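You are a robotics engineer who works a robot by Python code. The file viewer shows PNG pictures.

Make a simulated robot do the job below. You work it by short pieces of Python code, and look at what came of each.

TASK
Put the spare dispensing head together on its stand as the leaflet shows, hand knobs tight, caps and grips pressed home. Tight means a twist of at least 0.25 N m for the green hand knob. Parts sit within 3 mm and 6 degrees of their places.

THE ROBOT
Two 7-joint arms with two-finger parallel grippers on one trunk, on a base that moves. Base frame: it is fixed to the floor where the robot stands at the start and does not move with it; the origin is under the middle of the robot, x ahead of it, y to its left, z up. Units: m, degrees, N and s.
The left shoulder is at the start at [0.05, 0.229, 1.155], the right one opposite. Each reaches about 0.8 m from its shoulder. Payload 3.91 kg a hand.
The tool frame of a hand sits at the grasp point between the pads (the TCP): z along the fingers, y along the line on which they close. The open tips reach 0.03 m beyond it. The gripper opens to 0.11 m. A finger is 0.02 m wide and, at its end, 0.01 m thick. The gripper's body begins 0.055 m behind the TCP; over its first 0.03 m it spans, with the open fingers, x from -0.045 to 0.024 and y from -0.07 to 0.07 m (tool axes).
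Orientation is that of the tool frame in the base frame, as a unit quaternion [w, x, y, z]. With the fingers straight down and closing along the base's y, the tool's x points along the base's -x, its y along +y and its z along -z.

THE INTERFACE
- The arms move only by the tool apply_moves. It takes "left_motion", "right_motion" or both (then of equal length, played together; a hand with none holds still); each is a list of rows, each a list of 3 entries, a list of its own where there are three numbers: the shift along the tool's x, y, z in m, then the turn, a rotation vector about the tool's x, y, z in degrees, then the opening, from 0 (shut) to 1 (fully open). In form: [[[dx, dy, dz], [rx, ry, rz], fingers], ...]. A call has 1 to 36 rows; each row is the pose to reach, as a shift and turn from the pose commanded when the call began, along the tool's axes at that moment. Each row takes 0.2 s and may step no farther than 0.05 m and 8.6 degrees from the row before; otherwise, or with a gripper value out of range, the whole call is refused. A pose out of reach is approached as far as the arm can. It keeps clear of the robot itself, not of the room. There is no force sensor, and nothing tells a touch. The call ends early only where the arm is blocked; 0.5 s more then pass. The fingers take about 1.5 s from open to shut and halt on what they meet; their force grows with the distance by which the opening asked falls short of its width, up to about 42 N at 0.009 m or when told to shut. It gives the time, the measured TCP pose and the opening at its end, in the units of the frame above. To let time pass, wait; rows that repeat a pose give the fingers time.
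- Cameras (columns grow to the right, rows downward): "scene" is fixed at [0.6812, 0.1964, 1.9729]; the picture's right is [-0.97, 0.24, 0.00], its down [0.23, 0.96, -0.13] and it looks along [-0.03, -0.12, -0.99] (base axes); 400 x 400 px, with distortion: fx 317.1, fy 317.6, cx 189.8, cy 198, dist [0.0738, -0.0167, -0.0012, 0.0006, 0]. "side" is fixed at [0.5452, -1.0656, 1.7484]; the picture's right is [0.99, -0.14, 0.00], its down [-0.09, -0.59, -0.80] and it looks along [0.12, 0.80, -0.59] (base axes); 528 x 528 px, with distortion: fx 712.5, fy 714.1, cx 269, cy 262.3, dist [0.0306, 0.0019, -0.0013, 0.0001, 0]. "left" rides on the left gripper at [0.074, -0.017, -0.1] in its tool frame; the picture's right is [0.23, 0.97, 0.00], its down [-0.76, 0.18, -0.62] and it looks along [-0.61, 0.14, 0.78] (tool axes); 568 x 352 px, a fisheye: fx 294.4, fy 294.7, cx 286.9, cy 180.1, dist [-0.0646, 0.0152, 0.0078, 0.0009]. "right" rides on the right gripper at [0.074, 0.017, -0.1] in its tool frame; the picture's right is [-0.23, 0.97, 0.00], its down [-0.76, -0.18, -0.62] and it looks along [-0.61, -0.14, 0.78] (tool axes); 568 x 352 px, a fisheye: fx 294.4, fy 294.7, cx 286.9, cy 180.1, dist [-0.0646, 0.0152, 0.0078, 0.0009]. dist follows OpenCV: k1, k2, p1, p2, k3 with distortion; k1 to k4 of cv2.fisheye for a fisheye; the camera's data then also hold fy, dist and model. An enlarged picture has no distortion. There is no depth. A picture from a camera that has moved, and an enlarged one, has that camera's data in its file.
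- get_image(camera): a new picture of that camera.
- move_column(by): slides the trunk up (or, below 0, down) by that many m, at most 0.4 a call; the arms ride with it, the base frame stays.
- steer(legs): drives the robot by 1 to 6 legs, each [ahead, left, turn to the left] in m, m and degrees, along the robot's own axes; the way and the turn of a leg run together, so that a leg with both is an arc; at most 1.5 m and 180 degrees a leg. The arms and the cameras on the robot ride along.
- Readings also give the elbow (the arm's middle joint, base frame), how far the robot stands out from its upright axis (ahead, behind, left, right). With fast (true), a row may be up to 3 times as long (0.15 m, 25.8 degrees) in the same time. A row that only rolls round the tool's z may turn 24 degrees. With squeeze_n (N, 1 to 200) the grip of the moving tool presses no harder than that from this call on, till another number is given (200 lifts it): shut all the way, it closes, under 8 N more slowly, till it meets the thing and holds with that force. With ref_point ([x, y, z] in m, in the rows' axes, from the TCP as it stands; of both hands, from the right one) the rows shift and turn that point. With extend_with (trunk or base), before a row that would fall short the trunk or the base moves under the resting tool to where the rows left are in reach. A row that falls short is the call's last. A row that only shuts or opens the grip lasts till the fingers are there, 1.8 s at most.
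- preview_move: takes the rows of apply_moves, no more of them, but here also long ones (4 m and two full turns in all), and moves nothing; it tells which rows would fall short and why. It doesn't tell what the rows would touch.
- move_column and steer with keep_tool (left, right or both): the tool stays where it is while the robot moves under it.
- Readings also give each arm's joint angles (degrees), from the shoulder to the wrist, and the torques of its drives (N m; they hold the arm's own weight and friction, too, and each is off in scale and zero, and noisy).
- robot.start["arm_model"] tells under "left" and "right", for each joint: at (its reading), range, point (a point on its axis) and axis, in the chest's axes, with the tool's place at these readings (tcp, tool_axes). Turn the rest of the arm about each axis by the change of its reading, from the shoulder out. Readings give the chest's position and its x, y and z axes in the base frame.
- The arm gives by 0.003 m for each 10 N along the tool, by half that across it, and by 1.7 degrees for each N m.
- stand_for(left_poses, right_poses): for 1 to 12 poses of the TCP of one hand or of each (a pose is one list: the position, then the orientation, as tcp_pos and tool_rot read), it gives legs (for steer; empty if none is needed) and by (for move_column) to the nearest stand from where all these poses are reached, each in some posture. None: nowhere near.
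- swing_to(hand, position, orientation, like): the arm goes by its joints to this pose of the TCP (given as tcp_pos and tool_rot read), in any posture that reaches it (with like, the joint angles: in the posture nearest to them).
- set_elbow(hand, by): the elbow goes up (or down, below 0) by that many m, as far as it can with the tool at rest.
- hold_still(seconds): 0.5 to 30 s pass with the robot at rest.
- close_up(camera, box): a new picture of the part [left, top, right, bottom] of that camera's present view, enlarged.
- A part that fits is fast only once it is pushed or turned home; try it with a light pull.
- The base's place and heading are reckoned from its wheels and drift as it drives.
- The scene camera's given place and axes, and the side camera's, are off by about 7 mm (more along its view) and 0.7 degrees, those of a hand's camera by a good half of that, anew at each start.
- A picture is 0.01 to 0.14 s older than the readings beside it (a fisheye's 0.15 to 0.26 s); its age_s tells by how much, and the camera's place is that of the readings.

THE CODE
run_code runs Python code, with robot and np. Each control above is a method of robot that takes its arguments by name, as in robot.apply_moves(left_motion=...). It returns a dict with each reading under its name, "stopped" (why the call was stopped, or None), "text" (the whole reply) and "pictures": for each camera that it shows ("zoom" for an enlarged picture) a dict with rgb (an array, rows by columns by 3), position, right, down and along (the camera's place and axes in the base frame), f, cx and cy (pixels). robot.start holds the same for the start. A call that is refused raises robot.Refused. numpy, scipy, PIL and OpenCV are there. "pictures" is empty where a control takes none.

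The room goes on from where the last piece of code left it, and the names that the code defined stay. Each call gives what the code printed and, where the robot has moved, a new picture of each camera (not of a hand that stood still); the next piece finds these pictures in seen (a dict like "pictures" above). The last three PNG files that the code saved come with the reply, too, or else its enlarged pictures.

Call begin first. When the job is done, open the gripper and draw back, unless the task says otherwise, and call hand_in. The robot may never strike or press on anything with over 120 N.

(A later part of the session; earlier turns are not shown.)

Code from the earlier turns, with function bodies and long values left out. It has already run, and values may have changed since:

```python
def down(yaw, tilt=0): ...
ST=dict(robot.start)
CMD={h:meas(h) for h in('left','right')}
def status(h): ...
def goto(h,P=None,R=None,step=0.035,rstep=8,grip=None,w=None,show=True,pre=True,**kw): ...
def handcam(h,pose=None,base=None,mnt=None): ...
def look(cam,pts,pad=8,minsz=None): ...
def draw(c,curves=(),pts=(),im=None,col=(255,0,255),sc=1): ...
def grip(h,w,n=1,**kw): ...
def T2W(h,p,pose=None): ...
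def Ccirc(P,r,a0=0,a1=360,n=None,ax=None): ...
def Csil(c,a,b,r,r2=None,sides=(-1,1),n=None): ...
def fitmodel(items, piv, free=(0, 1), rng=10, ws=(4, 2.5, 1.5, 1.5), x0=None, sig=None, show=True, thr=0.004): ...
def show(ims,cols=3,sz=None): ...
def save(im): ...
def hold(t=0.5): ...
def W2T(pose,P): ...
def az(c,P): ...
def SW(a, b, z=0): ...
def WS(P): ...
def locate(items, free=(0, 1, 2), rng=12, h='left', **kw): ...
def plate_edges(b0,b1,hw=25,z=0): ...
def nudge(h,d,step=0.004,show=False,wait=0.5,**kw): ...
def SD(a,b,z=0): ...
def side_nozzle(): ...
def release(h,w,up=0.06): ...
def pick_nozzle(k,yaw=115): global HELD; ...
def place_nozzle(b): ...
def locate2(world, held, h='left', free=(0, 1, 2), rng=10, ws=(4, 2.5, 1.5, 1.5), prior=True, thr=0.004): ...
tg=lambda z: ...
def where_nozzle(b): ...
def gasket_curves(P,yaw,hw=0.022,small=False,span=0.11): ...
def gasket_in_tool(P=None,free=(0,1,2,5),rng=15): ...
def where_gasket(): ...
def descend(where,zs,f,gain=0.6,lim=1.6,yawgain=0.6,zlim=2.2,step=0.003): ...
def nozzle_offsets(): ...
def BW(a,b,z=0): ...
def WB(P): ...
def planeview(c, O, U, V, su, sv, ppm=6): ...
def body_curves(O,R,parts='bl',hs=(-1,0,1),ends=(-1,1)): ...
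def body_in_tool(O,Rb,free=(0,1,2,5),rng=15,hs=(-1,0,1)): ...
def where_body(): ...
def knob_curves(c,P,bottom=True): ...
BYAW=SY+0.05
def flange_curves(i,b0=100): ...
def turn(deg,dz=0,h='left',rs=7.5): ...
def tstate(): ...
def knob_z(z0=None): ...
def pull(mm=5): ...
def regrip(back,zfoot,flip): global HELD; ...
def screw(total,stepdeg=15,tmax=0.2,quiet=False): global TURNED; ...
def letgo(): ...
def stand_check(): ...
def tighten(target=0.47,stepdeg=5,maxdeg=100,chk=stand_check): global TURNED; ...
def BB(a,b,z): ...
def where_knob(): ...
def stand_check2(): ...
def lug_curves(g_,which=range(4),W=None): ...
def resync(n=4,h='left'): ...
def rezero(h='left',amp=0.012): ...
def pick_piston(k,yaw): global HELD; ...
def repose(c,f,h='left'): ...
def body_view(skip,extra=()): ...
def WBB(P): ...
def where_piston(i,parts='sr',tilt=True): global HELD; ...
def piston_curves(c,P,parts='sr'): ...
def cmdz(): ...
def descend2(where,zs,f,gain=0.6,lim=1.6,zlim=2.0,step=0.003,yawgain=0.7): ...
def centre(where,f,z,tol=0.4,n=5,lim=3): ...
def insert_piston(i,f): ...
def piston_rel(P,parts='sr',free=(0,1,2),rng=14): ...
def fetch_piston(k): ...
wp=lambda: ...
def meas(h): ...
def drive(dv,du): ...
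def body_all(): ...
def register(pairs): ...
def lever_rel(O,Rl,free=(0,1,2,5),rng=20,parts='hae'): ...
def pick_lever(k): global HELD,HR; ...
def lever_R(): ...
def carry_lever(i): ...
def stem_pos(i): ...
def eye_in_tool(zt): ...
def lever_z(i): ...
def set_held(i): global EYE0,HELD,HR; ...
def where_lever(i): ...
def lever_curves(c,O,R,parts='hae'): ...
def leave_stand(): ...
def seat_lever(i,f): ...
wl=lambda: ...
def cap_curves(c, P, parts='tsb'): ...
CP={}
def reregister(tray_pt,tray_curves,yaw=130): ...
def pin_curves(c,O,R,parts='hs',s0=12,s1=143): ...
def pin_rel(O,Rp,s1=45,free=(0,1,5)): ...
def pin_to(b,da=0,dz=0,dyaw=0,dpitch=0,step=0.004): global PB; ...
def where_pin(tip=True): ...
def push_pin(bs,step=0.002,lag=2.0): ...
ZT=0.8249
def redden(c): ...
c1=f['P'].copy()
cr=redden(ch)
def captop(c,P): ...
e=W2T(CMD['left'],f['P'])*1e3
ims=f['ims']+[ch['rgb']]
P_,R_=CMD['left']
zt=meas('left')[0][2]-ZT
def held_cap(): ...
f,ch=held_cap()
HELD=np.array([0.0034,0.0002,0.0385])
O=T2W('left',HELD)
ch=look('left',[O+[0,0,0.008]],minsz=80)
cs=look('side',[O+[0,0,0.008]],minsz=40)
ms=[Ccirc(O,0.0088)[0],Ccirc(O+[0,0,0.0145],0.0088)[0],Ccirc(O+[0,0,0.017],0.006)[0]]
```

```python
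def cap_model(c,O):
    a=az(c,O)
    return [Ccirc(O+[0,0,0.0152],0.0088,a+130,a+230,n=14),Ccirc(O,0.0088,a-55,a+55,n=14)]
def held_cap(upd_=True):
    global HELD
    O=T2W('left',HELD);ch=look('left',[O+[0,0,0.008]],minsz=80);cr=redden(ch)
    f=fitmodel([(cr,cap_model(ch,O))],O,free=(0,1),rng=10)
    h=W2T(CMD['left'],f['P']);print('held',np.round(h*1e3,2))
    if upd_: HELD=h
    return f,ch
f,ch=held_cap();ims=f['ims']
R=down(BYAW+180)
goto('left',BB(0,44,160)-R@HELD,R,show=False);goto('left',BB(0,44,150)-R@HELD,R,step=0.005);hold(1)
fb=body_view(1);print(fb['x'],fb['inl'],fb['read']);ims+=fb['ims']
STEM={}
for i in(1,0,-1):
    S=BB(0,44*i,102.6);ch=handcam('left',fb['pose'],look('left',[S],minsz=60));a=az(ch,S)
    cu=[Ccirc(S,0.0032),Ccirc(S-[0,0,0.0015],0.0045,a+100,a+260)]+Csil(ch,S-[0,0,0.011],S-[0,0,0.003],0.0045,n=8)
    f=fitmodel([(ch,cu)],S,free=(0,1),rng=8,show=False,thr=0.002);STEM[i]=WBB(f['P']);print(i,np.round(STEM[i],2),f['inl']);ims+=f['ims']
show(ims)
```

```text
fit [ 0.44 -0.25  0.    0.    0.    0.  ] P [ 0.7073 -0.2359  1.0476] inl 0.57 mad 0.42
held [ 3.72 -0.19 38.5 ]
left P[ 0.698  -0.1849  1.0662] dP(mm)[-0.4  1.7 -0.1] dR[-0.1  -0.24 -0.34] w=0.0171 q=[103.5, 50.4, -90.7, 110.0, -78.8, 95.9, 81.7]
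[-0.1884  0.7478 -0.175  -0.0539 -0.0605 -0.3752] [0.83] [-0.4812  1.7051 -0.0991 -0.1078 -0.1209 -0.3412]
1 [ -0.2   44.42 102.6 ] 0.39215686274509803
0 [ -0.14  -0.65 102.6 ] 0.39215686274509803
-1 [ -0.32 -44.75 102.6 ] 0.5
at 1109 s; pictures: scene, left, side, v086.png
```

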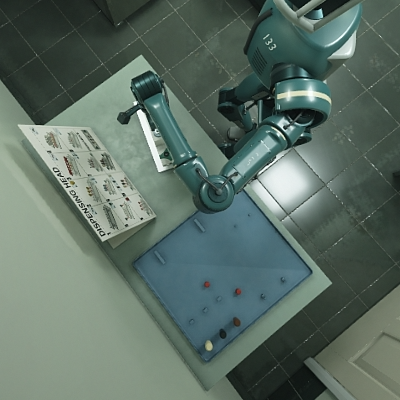

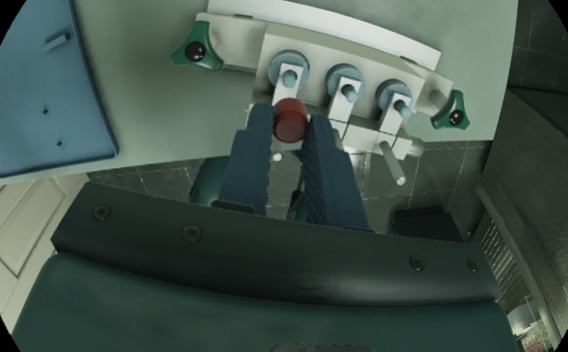

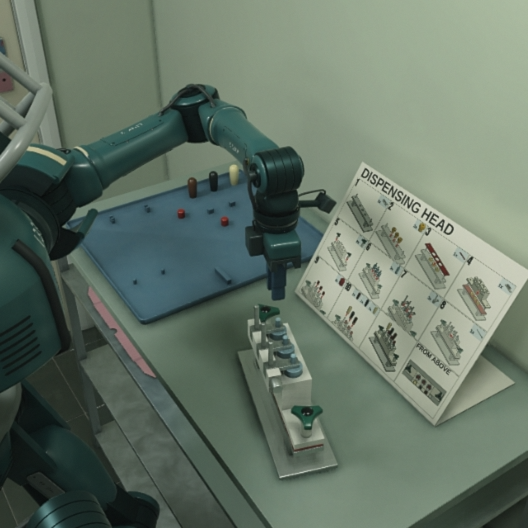

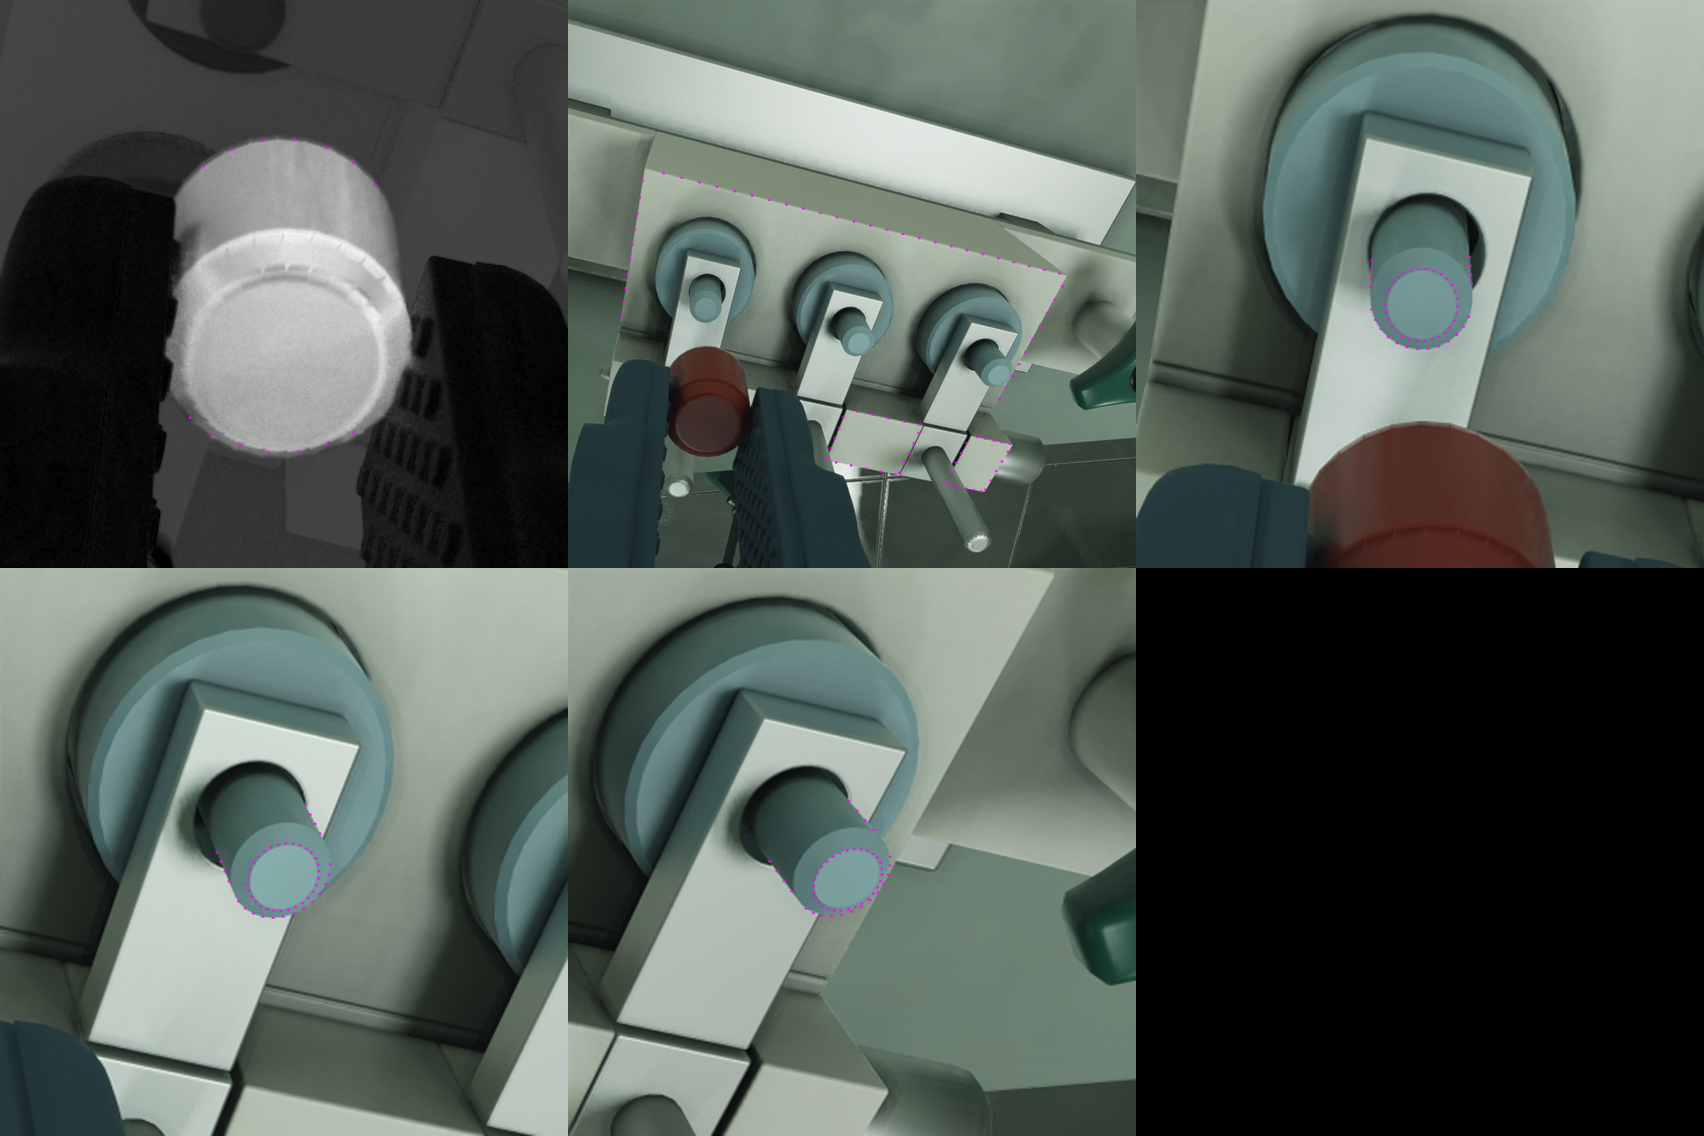

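```python
HELD=np.array([0.00355,0.0002,0.0385])
CI=1
def where_cap():
    fb=body_view(CI);e=WBB(T2W('left',HELD,fb['pose']))-[STEM[CI][0],STEM[CI][1],0]
    print('e',np.round(e,2),'inl',fb['inl'],'cmdz %.1f'%cmdz(),'readz %.1f'%WBB(T2W('left',HELD,meas('left')))[2],'tq',ST['left_joint torques'])
    return dict(e=e,ims=fb['ims'],pose=fb['pose'])
f=where_cap()
f,ok=descend2(where_cap,[125,112,106],f,lim=3,zlim=3,step=0.006)
f,ok=centre(where_cap,f,106)
O=T2W('left',HELD,f['pose']);cs=look('side',[O],minsz=50)
show(f['ims']+[draw(cs,[Ccirc(O,0.0088)[0],Ccirc(BB(*STEM[CI]),0.0032)[0]]),cs['rgb']])
```

```text
e [ -0.04  -0.11 149.83] inl [0.84] cmdz 150.0 readz 149.9 tq [12.39, -0.77, 5.35, -0.81, -0.1, -0.02, 0.04]
e [  1.18   0.53 125.21] inl [0.8] cmdz 125.0 readz 125.4 tq [12.5, -0.7, 5.24, -0.57, -0.11, -0.02, 0.04]
e [ -0.28  -0.7  112.12] inl [0.8] cmdz 112.0 readz 113.8 tq [12.1, -0.28, 5.62, -0.8, -0.09, -0.01, 0.02]
e [ -0.33  -0.75 106.96] inl [0.81] cmdz 106.0 readz 107.3 tq [12.54, -0.27, 5.45, -0.55, -0.1, 0.0, 0.01]
e [ -0.85   0.58 107.04] inl [0.82] cmdz 106.0 readz 107.5 tq [12.12, -0.78, 5.55, -0.55, -0.11, -0.05, 0.05]
e [ -0.31   0.3  106.58] inl [0.81] cmdz 106.0 readz 106.1 tq [12.31, -0.13, 5.52, -0.51, -0.11, -0.04, 0.02]
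at 1116 s; pictures: scene, left, side, v087.png
```

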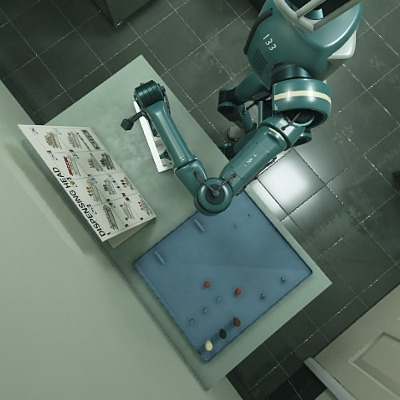

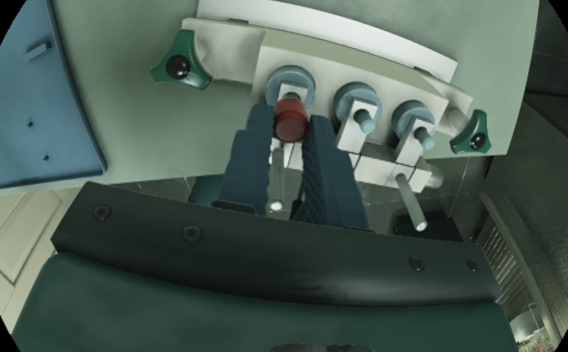

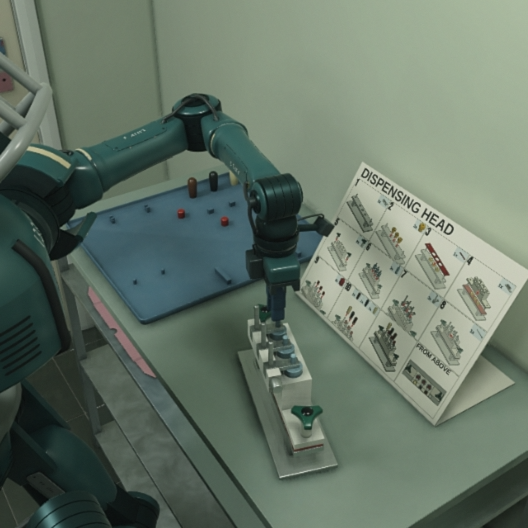

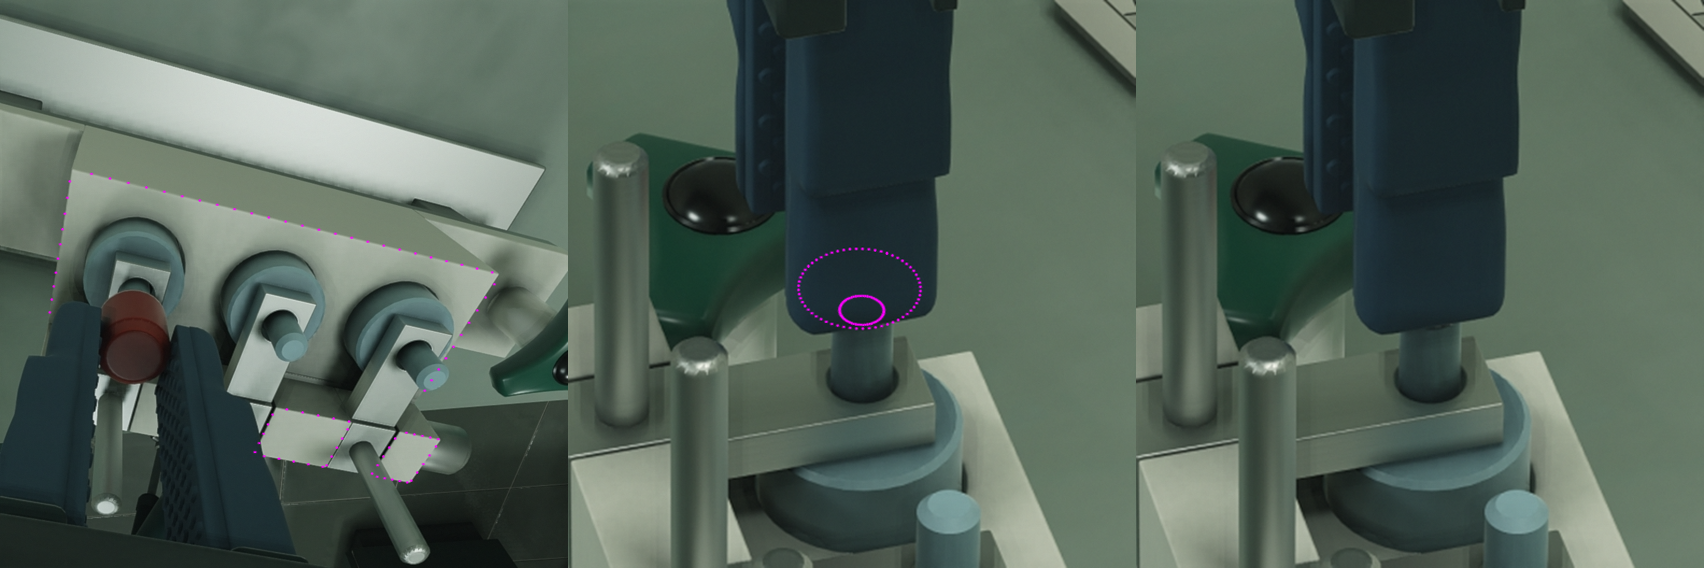

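```python
f,ok=descend2(where_cap,[103.5,101.5,99.5,97.5,95.5,93.5],f,gain=0.4,lim=1.6,zlim=2.2,step=0.002)
g_,ch=held_cap(False)
show(f['ims']+g_['ims']+[ch['rgb']])
```

```text
e [  0.06   0.85 103.62] inl [0.82] cmdz 103.5 readz 103.7 tq [12.06, -0.78, 5.58, -0.71, -0.09, -0.05, 0.03]
e [  0.08   0.6  101.82] inl [0.8] cmdz 101.5 readz 102.6 tq [11.6, 0.22, 5.37, -0.55, -0.08, 0.06, 0.02]
e [-0.22 -0.14 99.75] inl [0.82] cmdz 99.5 readz 100.6 tq [12.32, -0.12, 5.43, -0.47, -0.08, -0.03, 0.05]
e [-0.17 -0.13 97.72] inl [0.81] cmdz 97.5 readz 98.1 tq [12.08, -0.39, 5.6, -0.48, -0.1, -0.06, 0.02]
e [ 0.16  0.41 95.26] inl [0.81] cmdz 95.5 readz 94.9 tq [11.96, 0.03, 5.24, -0.55, -0.14, 0.15, 0.02]
e [ 0.17  0.35 93.27] inl [0.82] cmdz 93.5 readz 94.1 tq [12.02, -0.74, 5.48, -0.56, -0.11, -0.01, 0.01]
fit [0.1  0.41 0.   0.   0.   0.  ] P [ 0.7025 -0.1864  0.9713] inl 0.46 mad 0.27
held [ 3.7 -0.2 38.5]
at 1123 s; pictures: scene, left, side, v088.png
```

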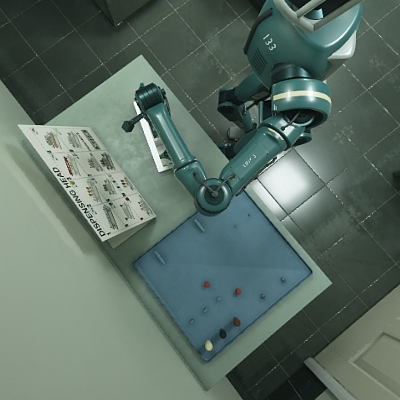

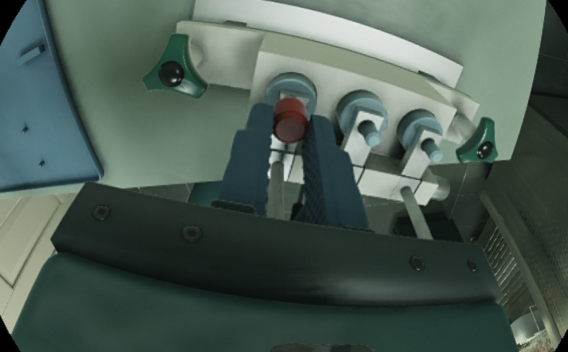

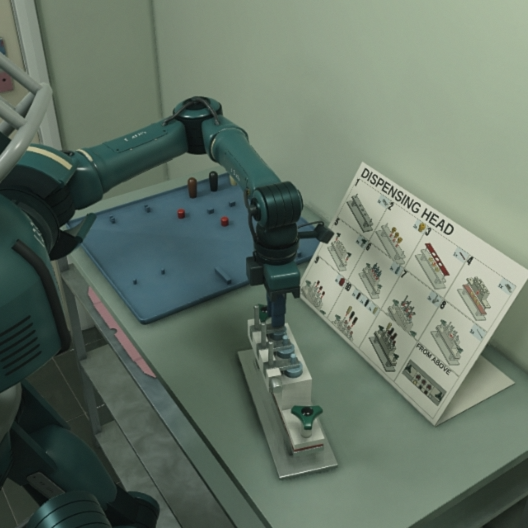

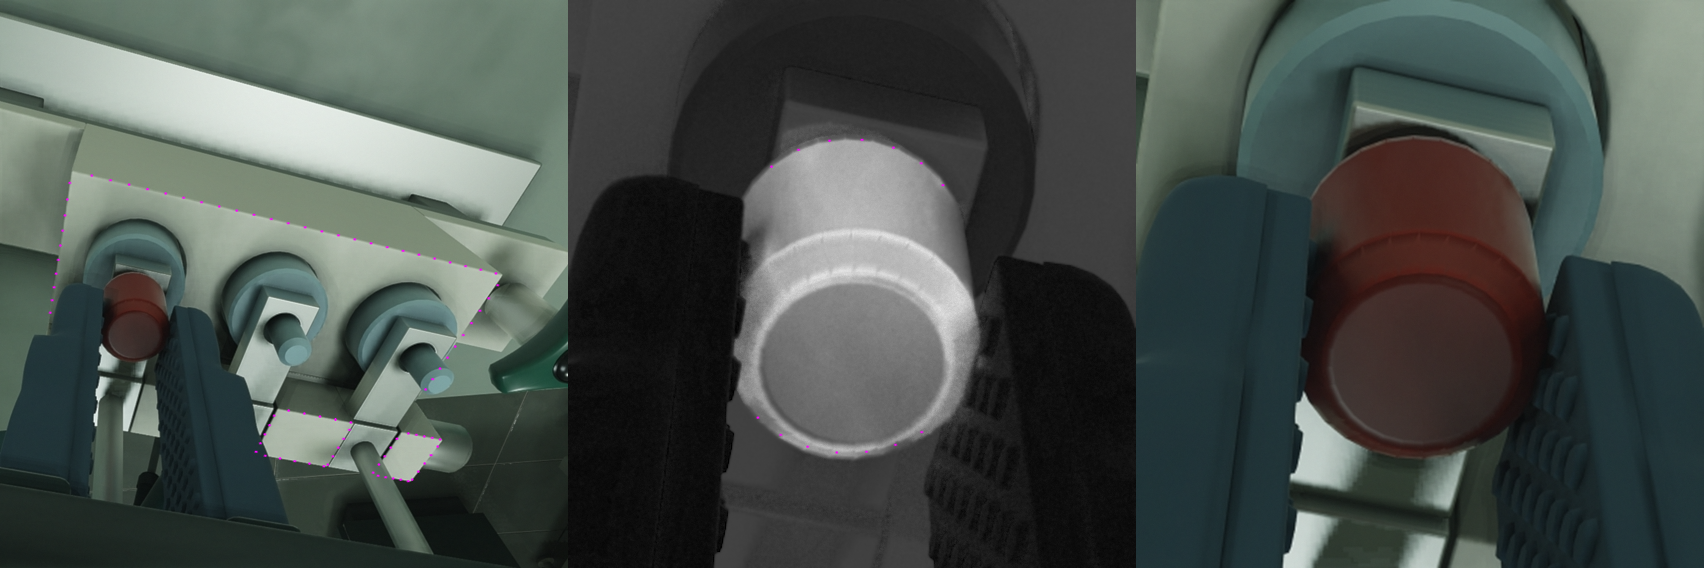

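```python
grip('left',0,squeeze_n=200)
def press(zs,where,maxlag=8):
    out=[]
    for z in zs:
        nudge('left',[0,0,(z-cmdz())*1e-3],step=0.001)
        f=where();out.append((z,f['e'][2],ST['left_joint torques'][0],ST['left_gripper_width']))
        if f['e'][2]-z>maxlag: break
    return f,np.array(out)
f,o=press([92,91,90,89,88,87,86,85],where_cap,maxlag=4.5);print(np.round(o,4))
g_,ch=held_cap(False)
cs=look('side',[BB(0,44,95)],minsz=50)
show(g_['ims']+[ch['rgb'],cs['rgb']])
```

```text
e [-0.57  0.45 92.21] inl [0.81] cmdz 92.0 readz 92.7 tq [11.69, 0.17, 5.3, -0.28, 0.0, 0.21, 0.02]
e [-0.25 -0.2  90.73] inl [0.78] cmdz 91.0 readz 90.6 tq [12.17, 0.57, 5.46, -0.13, 0.02, 0.48, 0.03]
e [-0.04 -0.15 90.68] inl [0.78] cmdz 90.0 readz 90.4 tq [11.33, 0.52, 4.32, -0.49, -0.24, 0.57, 0.01]
e [-0.27 -0.22 90.54] inl [0.79] cmdz 89.0 readz 90.4 tq [10.12, -0.44, 3.93, -0.04, 0.08, 0.36, 0.01]
e [-0.1  -0.33 90.58] inl [0.79] cmdz 88.0 readz 90.3 tq [9.78, -0.47, 3.47, -0.13, -0.11, 0.1, 0.03]
e [ 0.31 -0.23 90.69] inl [0.78] cmdz 87.0 readz 90.0 tq [8.94, -0.18, 2.72, -0.16, -0.22, 0.26, 0.04]
e [ 0.33 -0.42 90.49] inl [0.78] cmdz 86.0 readz 90.0 tq [8.07, -0.47, 2.25, -0.24, -0.23, 0.01, 0.02]
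e [ 0.97 -0.46 90.61] inl [0.79] cmdz 85.0 readz 91.6 tq [7.77, -0.02, 1.71, -0.65, -0.59, 0.07, 0.04]
[[92.     92.2071 11.69    0.0167]
 [91.     90.7272 12.17    0.0167]
 [90.     90.6783 11.33    0.0167]
 [89.     90.543  10.12    0.0167]
 [88.     90.5836  9.78    0.0167]
 [87.     90.6926  8.94    0.0167]
 [86.     90.4858  8.07    0.0167]
 [85.     90.6052  7.77    0.0167]]
fit [0.03 0.41 0.   0.   0.   0.  ] P [ 0.7024 -0.1865  0.9628] inl 0.46 mad 0.39
held [ 3.62 -0.2  38.5 ]
at 1132 s; pictures: scene, side, v089.png
```

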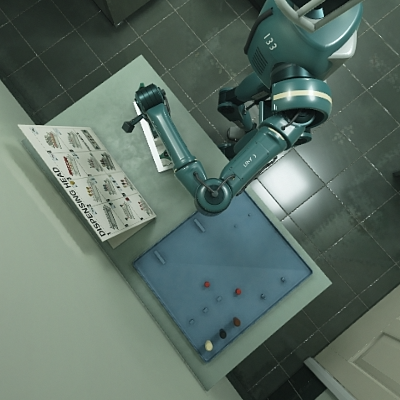

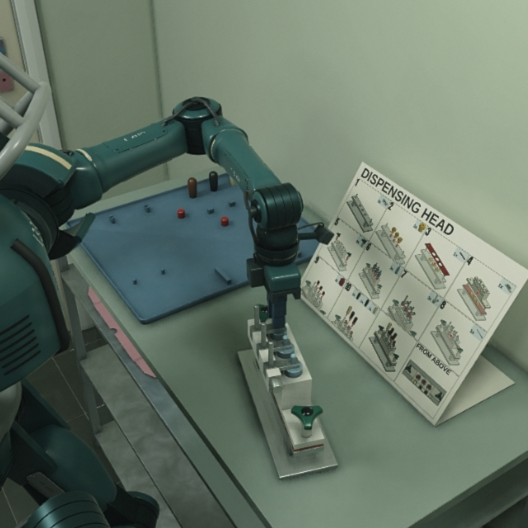

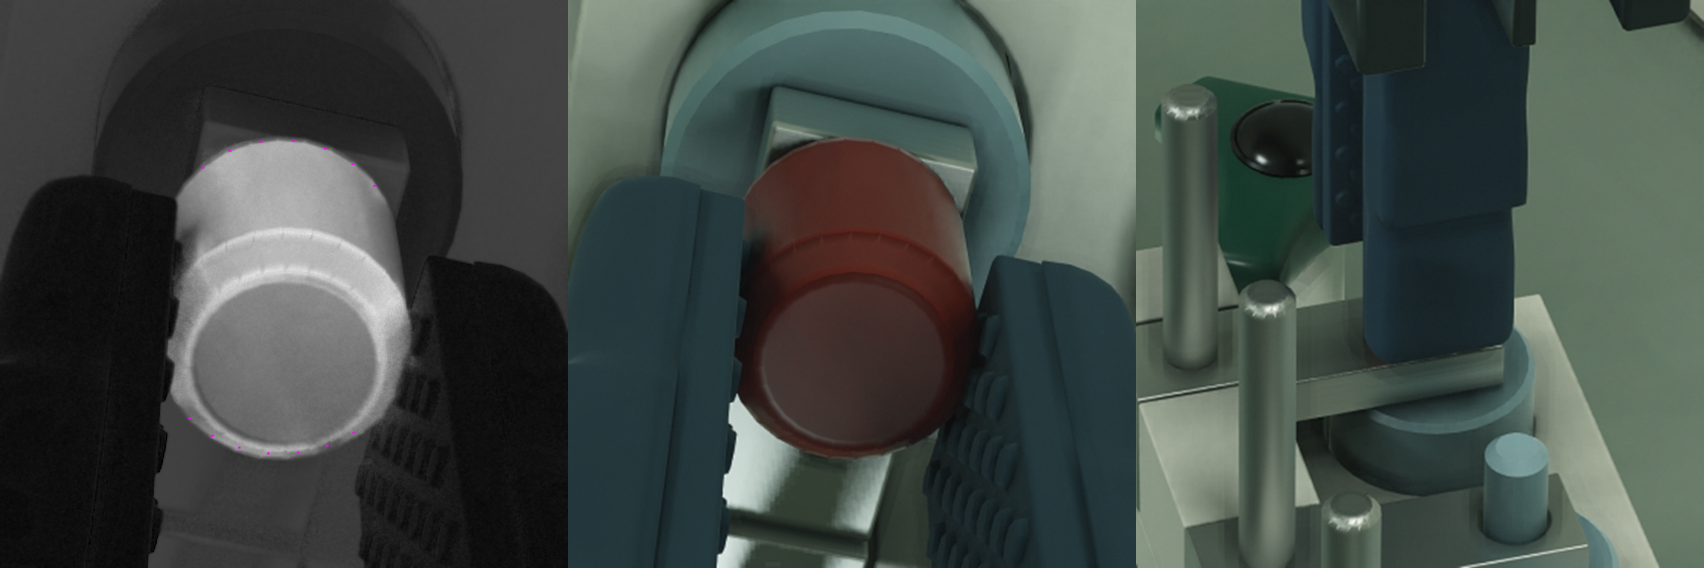

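```python
cs0=look('side',[BB(0,44,95)],minsz=50)
f,o=press([83.5,82,80.5,79],where_cap,maxlag=13);print(np.round(o,4))
g_,ch=held_cap(False)
cs=look('side',[BB(0,44,95)],minsz=50)
show(g_['ims']+[ch['rgb'],cs['rgb']])
```

```text
e [ 1.01 -0.55 90.58] inl [0.78] cmdz 83.5 readz 91.6 tq [6.72, 0.0, 1.18, -0.06, -0.41, 0.0, 0.02]
e [ 1.02 -0.96 90.43] inl [0.79] cmdz 82.0 readz 91.2 tq [5.85, -0.72, 0.57, -0.22, -0.24, -0.23, 0.02]
e [ 0.88 -0.66 90.53] inl [0.78] cmdz 80.5 readz 91.2 tq [4.36, -0.36, -0.54, 0.12, -0.13, -0.07, 0.04]
e [ 1.08 -0.45 90.55] inl [0.81] cmdz 79.0 readz 90.4 tq [3.49, -0.11, -0.95, 0.02, -0.14, 0.07, 0.03]
[[83.5    90.5814  6.72    0.0167]
 [82.     90.4255  5.85    0.0167]
 [80.5    90.532   4.36    0.0167]
 [79.     90.5497  3.49    0.0167]]
fit [-0.05  0.36  0.    0.    0.    0.  ] P [ 0.7023 -0.1865  0.9568] inl 0.43 mad 0.28
held [ 3.54 -0.17 38.5 ]
at 1137 s; pictures: scene, side, v090.png
```

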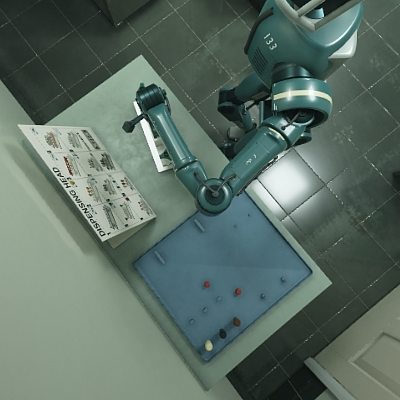

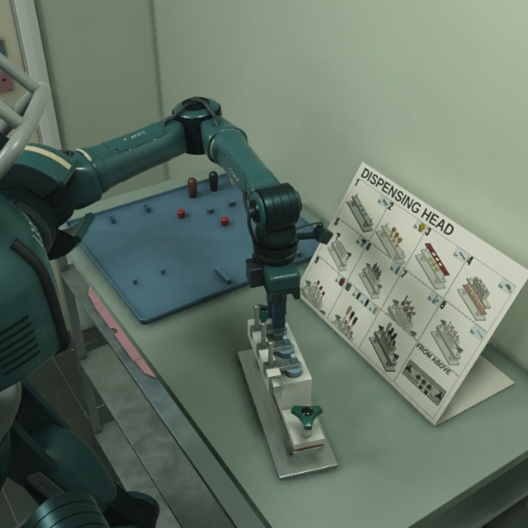

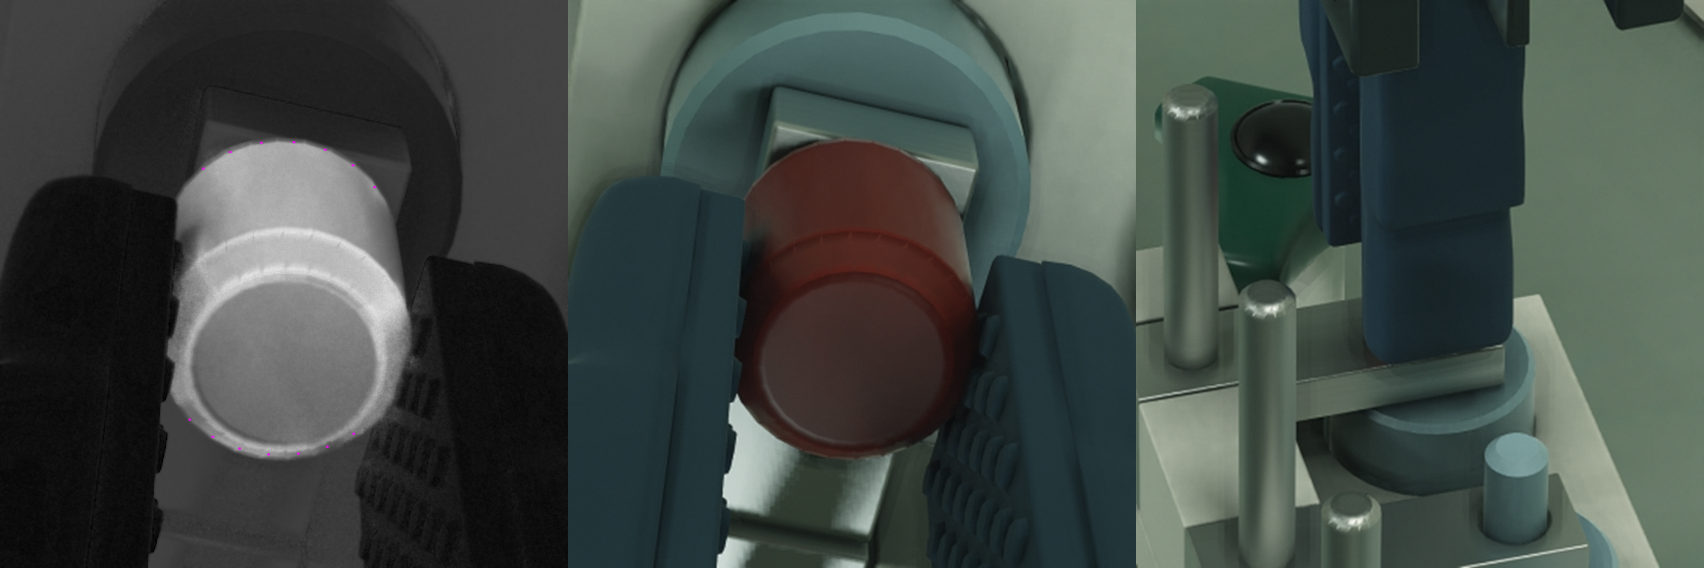

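```python
nudge('left',[0,0,(90.5-cmdz())*1e-3],step=0.003);f=where_cap()
csA=look('side',[BB(0,44,85)],minsz=50)
f,o=press([92,93.5],where_cap)
csB=look('side',[BB(0,44,85)],minsz=50)
show([csA['rgb'],csB['rgb']])
```

```text
e [ 1.24 -0.65 90.56] inl [0.78] cmdz 90.5 readz 91.1 tq [11.02, -0.73, 4.59, -0.12, -0.07, 0.09, 0.01]
e [ 1.15 -0.75 91.19] inl [0.79] cmdz 92.0 readz 92.3 tq [13.02, -0.62, 5.74, -0.42, -0.21, 0.04, 0.05]
e [ 0.62 -0.64 91.78] inl [0.79] cmdz 93.5 readz 91.7 tq [12.39, -0.8, 5.82, -0.34, 0.01, 0.16, 0.02]
at 1142 s; pictures: scene, side, v091.png
```

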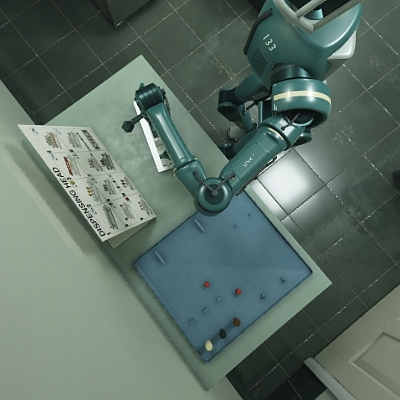

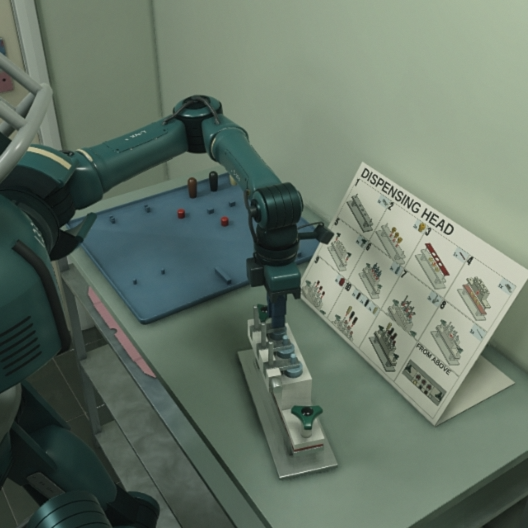

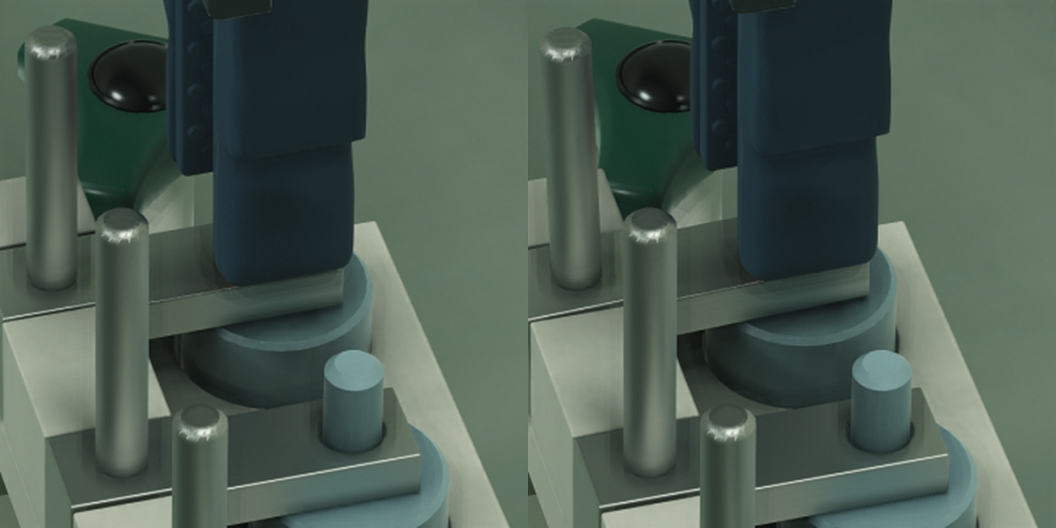

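```python
f,o=press([95.5],where_cap)
csC=look('side',[BB(0,44,85)],minsz=50)
f,o=press([91,88,90.3],where_cap)
release('left',0.030,up=0.065)
csD=look('side',[BB(0,44,85)],minsz=50)
ms=[Ccirc(BB(STEM[1][0],STEM[1][1],90.6),0.0088)[0],Ccirc(BB(STEM[1][0],STEM[1][1],107.6),0.007)[0]]
ch=look('left',[BB(0,44,95)],minsz=70)
show([csA['rgb'],csC['rgb'],draw(csD,ms),ch['rgb']],cols=2)
```

```text
e [ 0.59 -0.42 92.99] inl [0.8] cmdz 95.5 readz 94.1 tq [14.53, -0.5, 7.16, -1.05, -0.28, 0.1, 0.03]
e [ 0.54 -0.66 90.98] inl [0.79] cmdz 91.0 readz 91.2 tq [12.51, -0.63, 5.86, -0.5, -0.03, 0.04, 0.03]
e [ 0.29 -0.51 90.38] inl [0.78] cmdz 88.0 readz 90.8 tq [9.84, -0.87, 3.51, -0.21, -0.04, -0.09, 0.01]
e [ 0.4  -0.58 90.62] inl [0.79] cmdz 90.3 readz 90.9 tq [12.0, -0.69, 5.23, -0.45, -0.07, 0.07, 0.01]
at 1152 s; pictures: scene, left, side, v092.png
```

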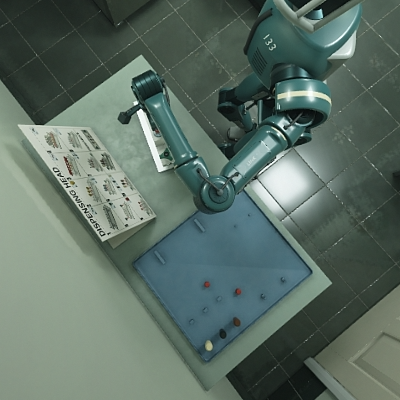

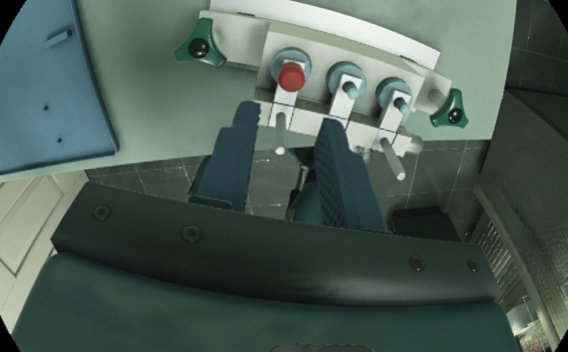

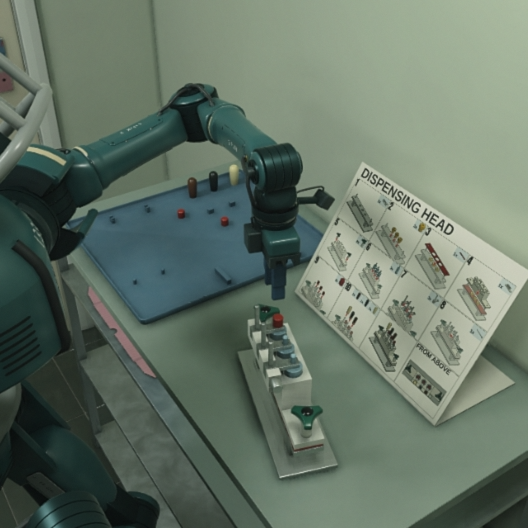

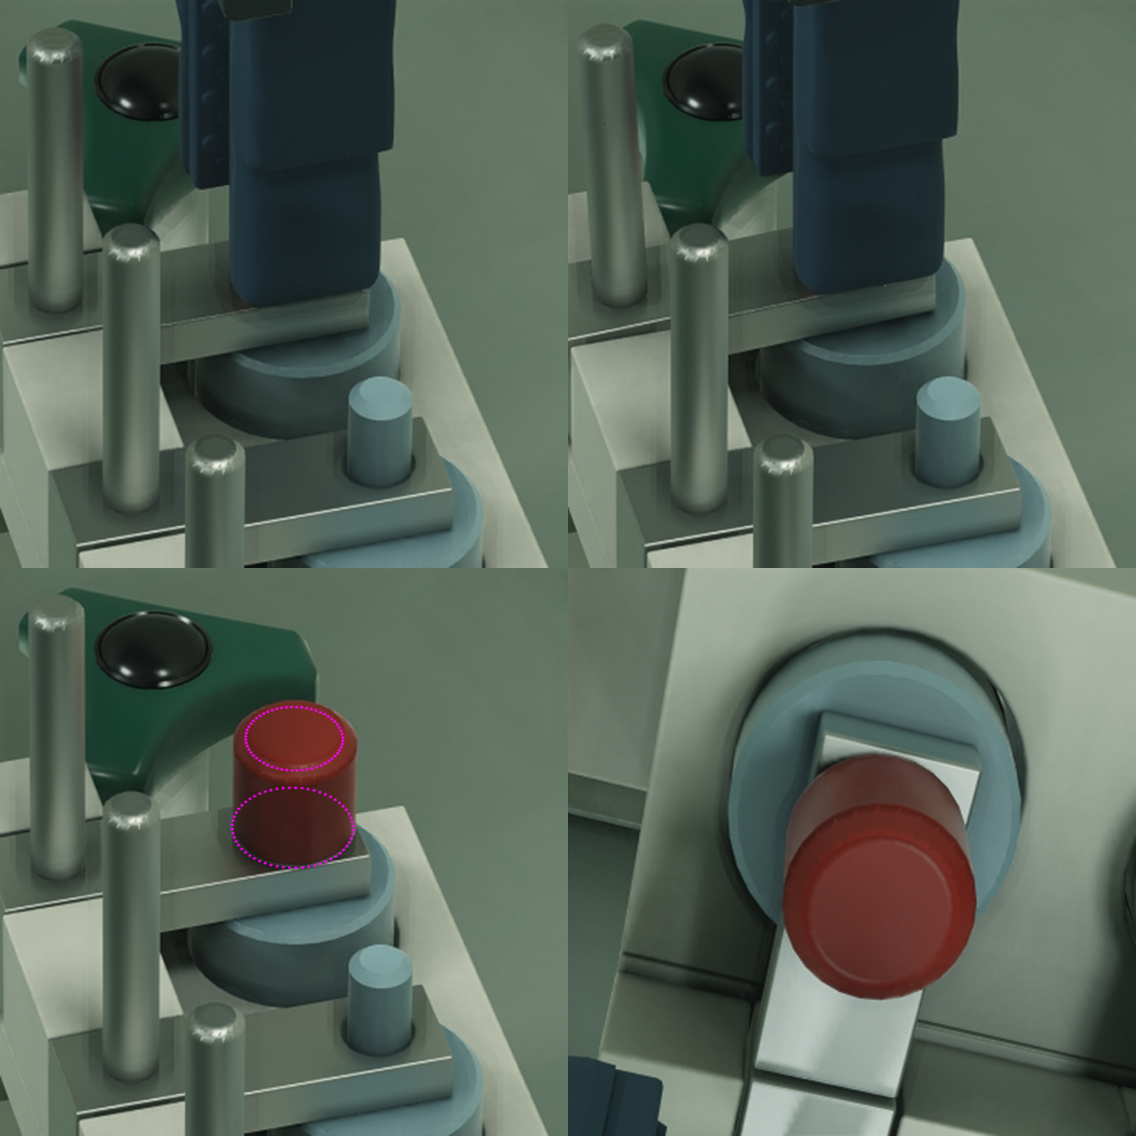

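```python
goto('left',BB(0,44,205),show=False)
leave_stand()
def hover_cap(P,yaw):
    goto('left',np.r_[P[:2],0.95],down(yaw),show=False);goto('left',np.r_[P[:2],0.92],down(yaw),show=False);goto('left',np.r_[P[:2],0.895],down(yaw),grip=0.032/0.11,show=False);hold(1);resync(4)
    ch=look('left',[P+[0,0,0.008]],minsz=130);cr=redden(ch)
    f=fitmodel([(cr,cap_model(ch,P)+Csil(ch,P+[0,0,0.002],P+[0,0,0.014],0.0088,n=10))],P,free=(0,1),rng=25)
    print('in tool',np.round(W2T(CMD['left'],f['P'])*1e3,1),status('left'))
    return f,ch
c2=CP['c2'].copy()
f,ch=hover_cap(c2,135)
show(f['ims']+[ch['rgb']])
```

```text
resync [1.7 0.9 0.5] [ 0.1   0.02 -0.11]
fit [-0.77  1.23  0.    0.    0.    0.  ] P [0.6617 0.3471 0.8249] inl 0.54 mad 0.18
in tool [-1.9  1.6 70.6] left P[0.6656 0.3455 0.8952] dP(mm)[ 1.4 -1.1 -0.3] dR[0.09 0.15 0.  ] w=0.0321 q=[94.8, 99.9, -110.3, 68.1, -85.0, 75.3, -61.9]
at 1161 s; pictures: scene, left, side, v093.png
```

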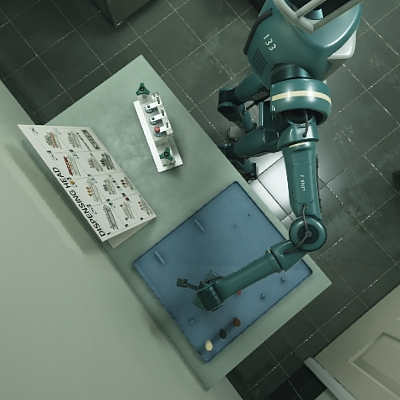

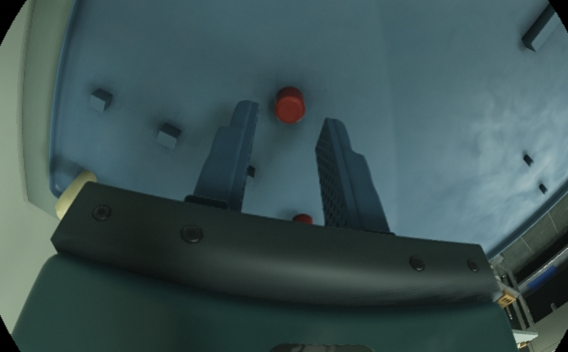

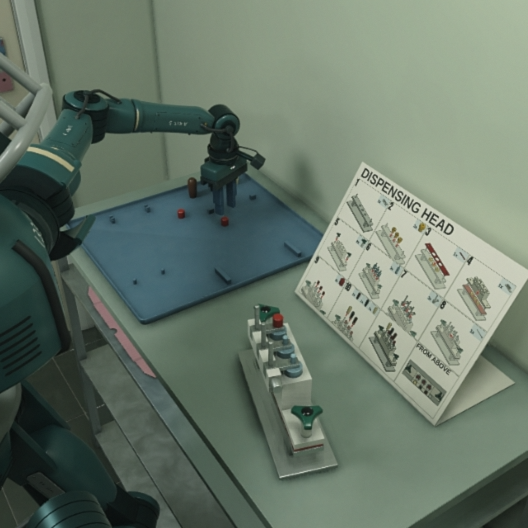

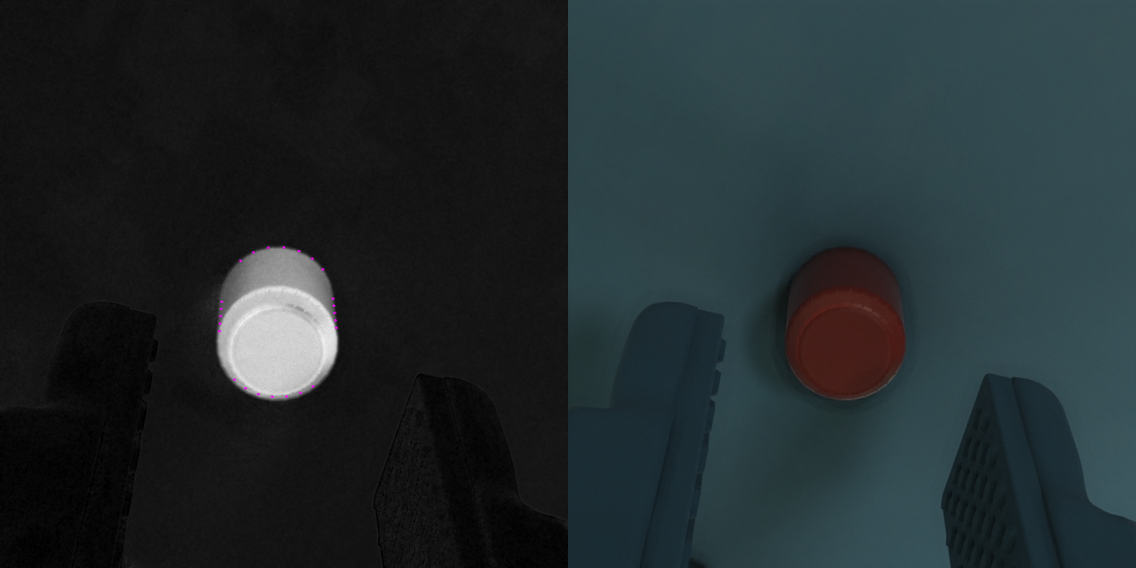

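```python
def cap_model(c,O):
    a=az(c,O)
    return [Ccirc(O+[0,0,0.0158],0.0089,a+130,a+230,n=14),Ccirc(O,0.0089,a-55,a+55,n=14)]
def pick_cap(P,tip=0.006):
    global HELD
    R=CMD['left'][1]
    goto('left',np.r_[P[:2],ZT+0.030+0.021],R,step=0.01,grip=0.028/0.11,show=False);hold()
    ch=look('left',[P+[0,0,0.008]],minsz=110);cr=redden(ch)
    f=fitmodel([(cr,cap_model(ch,P)+Csil(ch,P+[0,0,0.002],P+[0,0,0.014],0.0089,n=10))],P,free=(0,1),rng=15)
    e=W2T(CMD['left'],f['P'])*1e3;print('in tool',np.round(e,1));assert np.abs(e[:2]).max()<4 and f['inl']>0.4
    goto('left',np.r_[f['P'][:2],ZT+0.030+tip],R,step=0.004,show=False,pre=False);hold()
    w=grip('left',0,squeeze_n=30);hold();w=grip('left',0,squeeze_n=200);print(status('left'))
    zt=0.5*(meas('left')[0][2]+CMD['left'][0][2])-ZT
    nudge('left',[0,0,0.015],step=0.005,wait=0);goto('left',CMD['left'][0]+[0,0,0.06],show=False);hold()
    HELD=np.array([0,0,zt]);g,ch=held_cap()
    return f['ims']+g['ims']+[ch['rgb']]
show(pick_cap(f['P']))
```

```text
fit [ 1.25 -1.13  0.    0.    0.    0.  ] P [0.663  0.3459 0.8249] inl 0.69 mad 0.43
in tool [ 1.8 -0.  51. ]
left P[0.6625 0.3445 0.8599] dP(mm)[-0.5 -1.4 -1. ] dR[-0.1  -0.02  0.15] w=0.0170 q=[91.8, 97.8, -116.1, 66.2, -80.0, 67.8, -63.1]
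fit [-0.31  0.13  0.    0.    0.    0.  ] P [0.6627 0.3461 0.9004] inl 0.64 mad 0.15
held [-0.31  0.13 35.5 ]
at 1172 s; pictures: scene, left, side, v094.png
```

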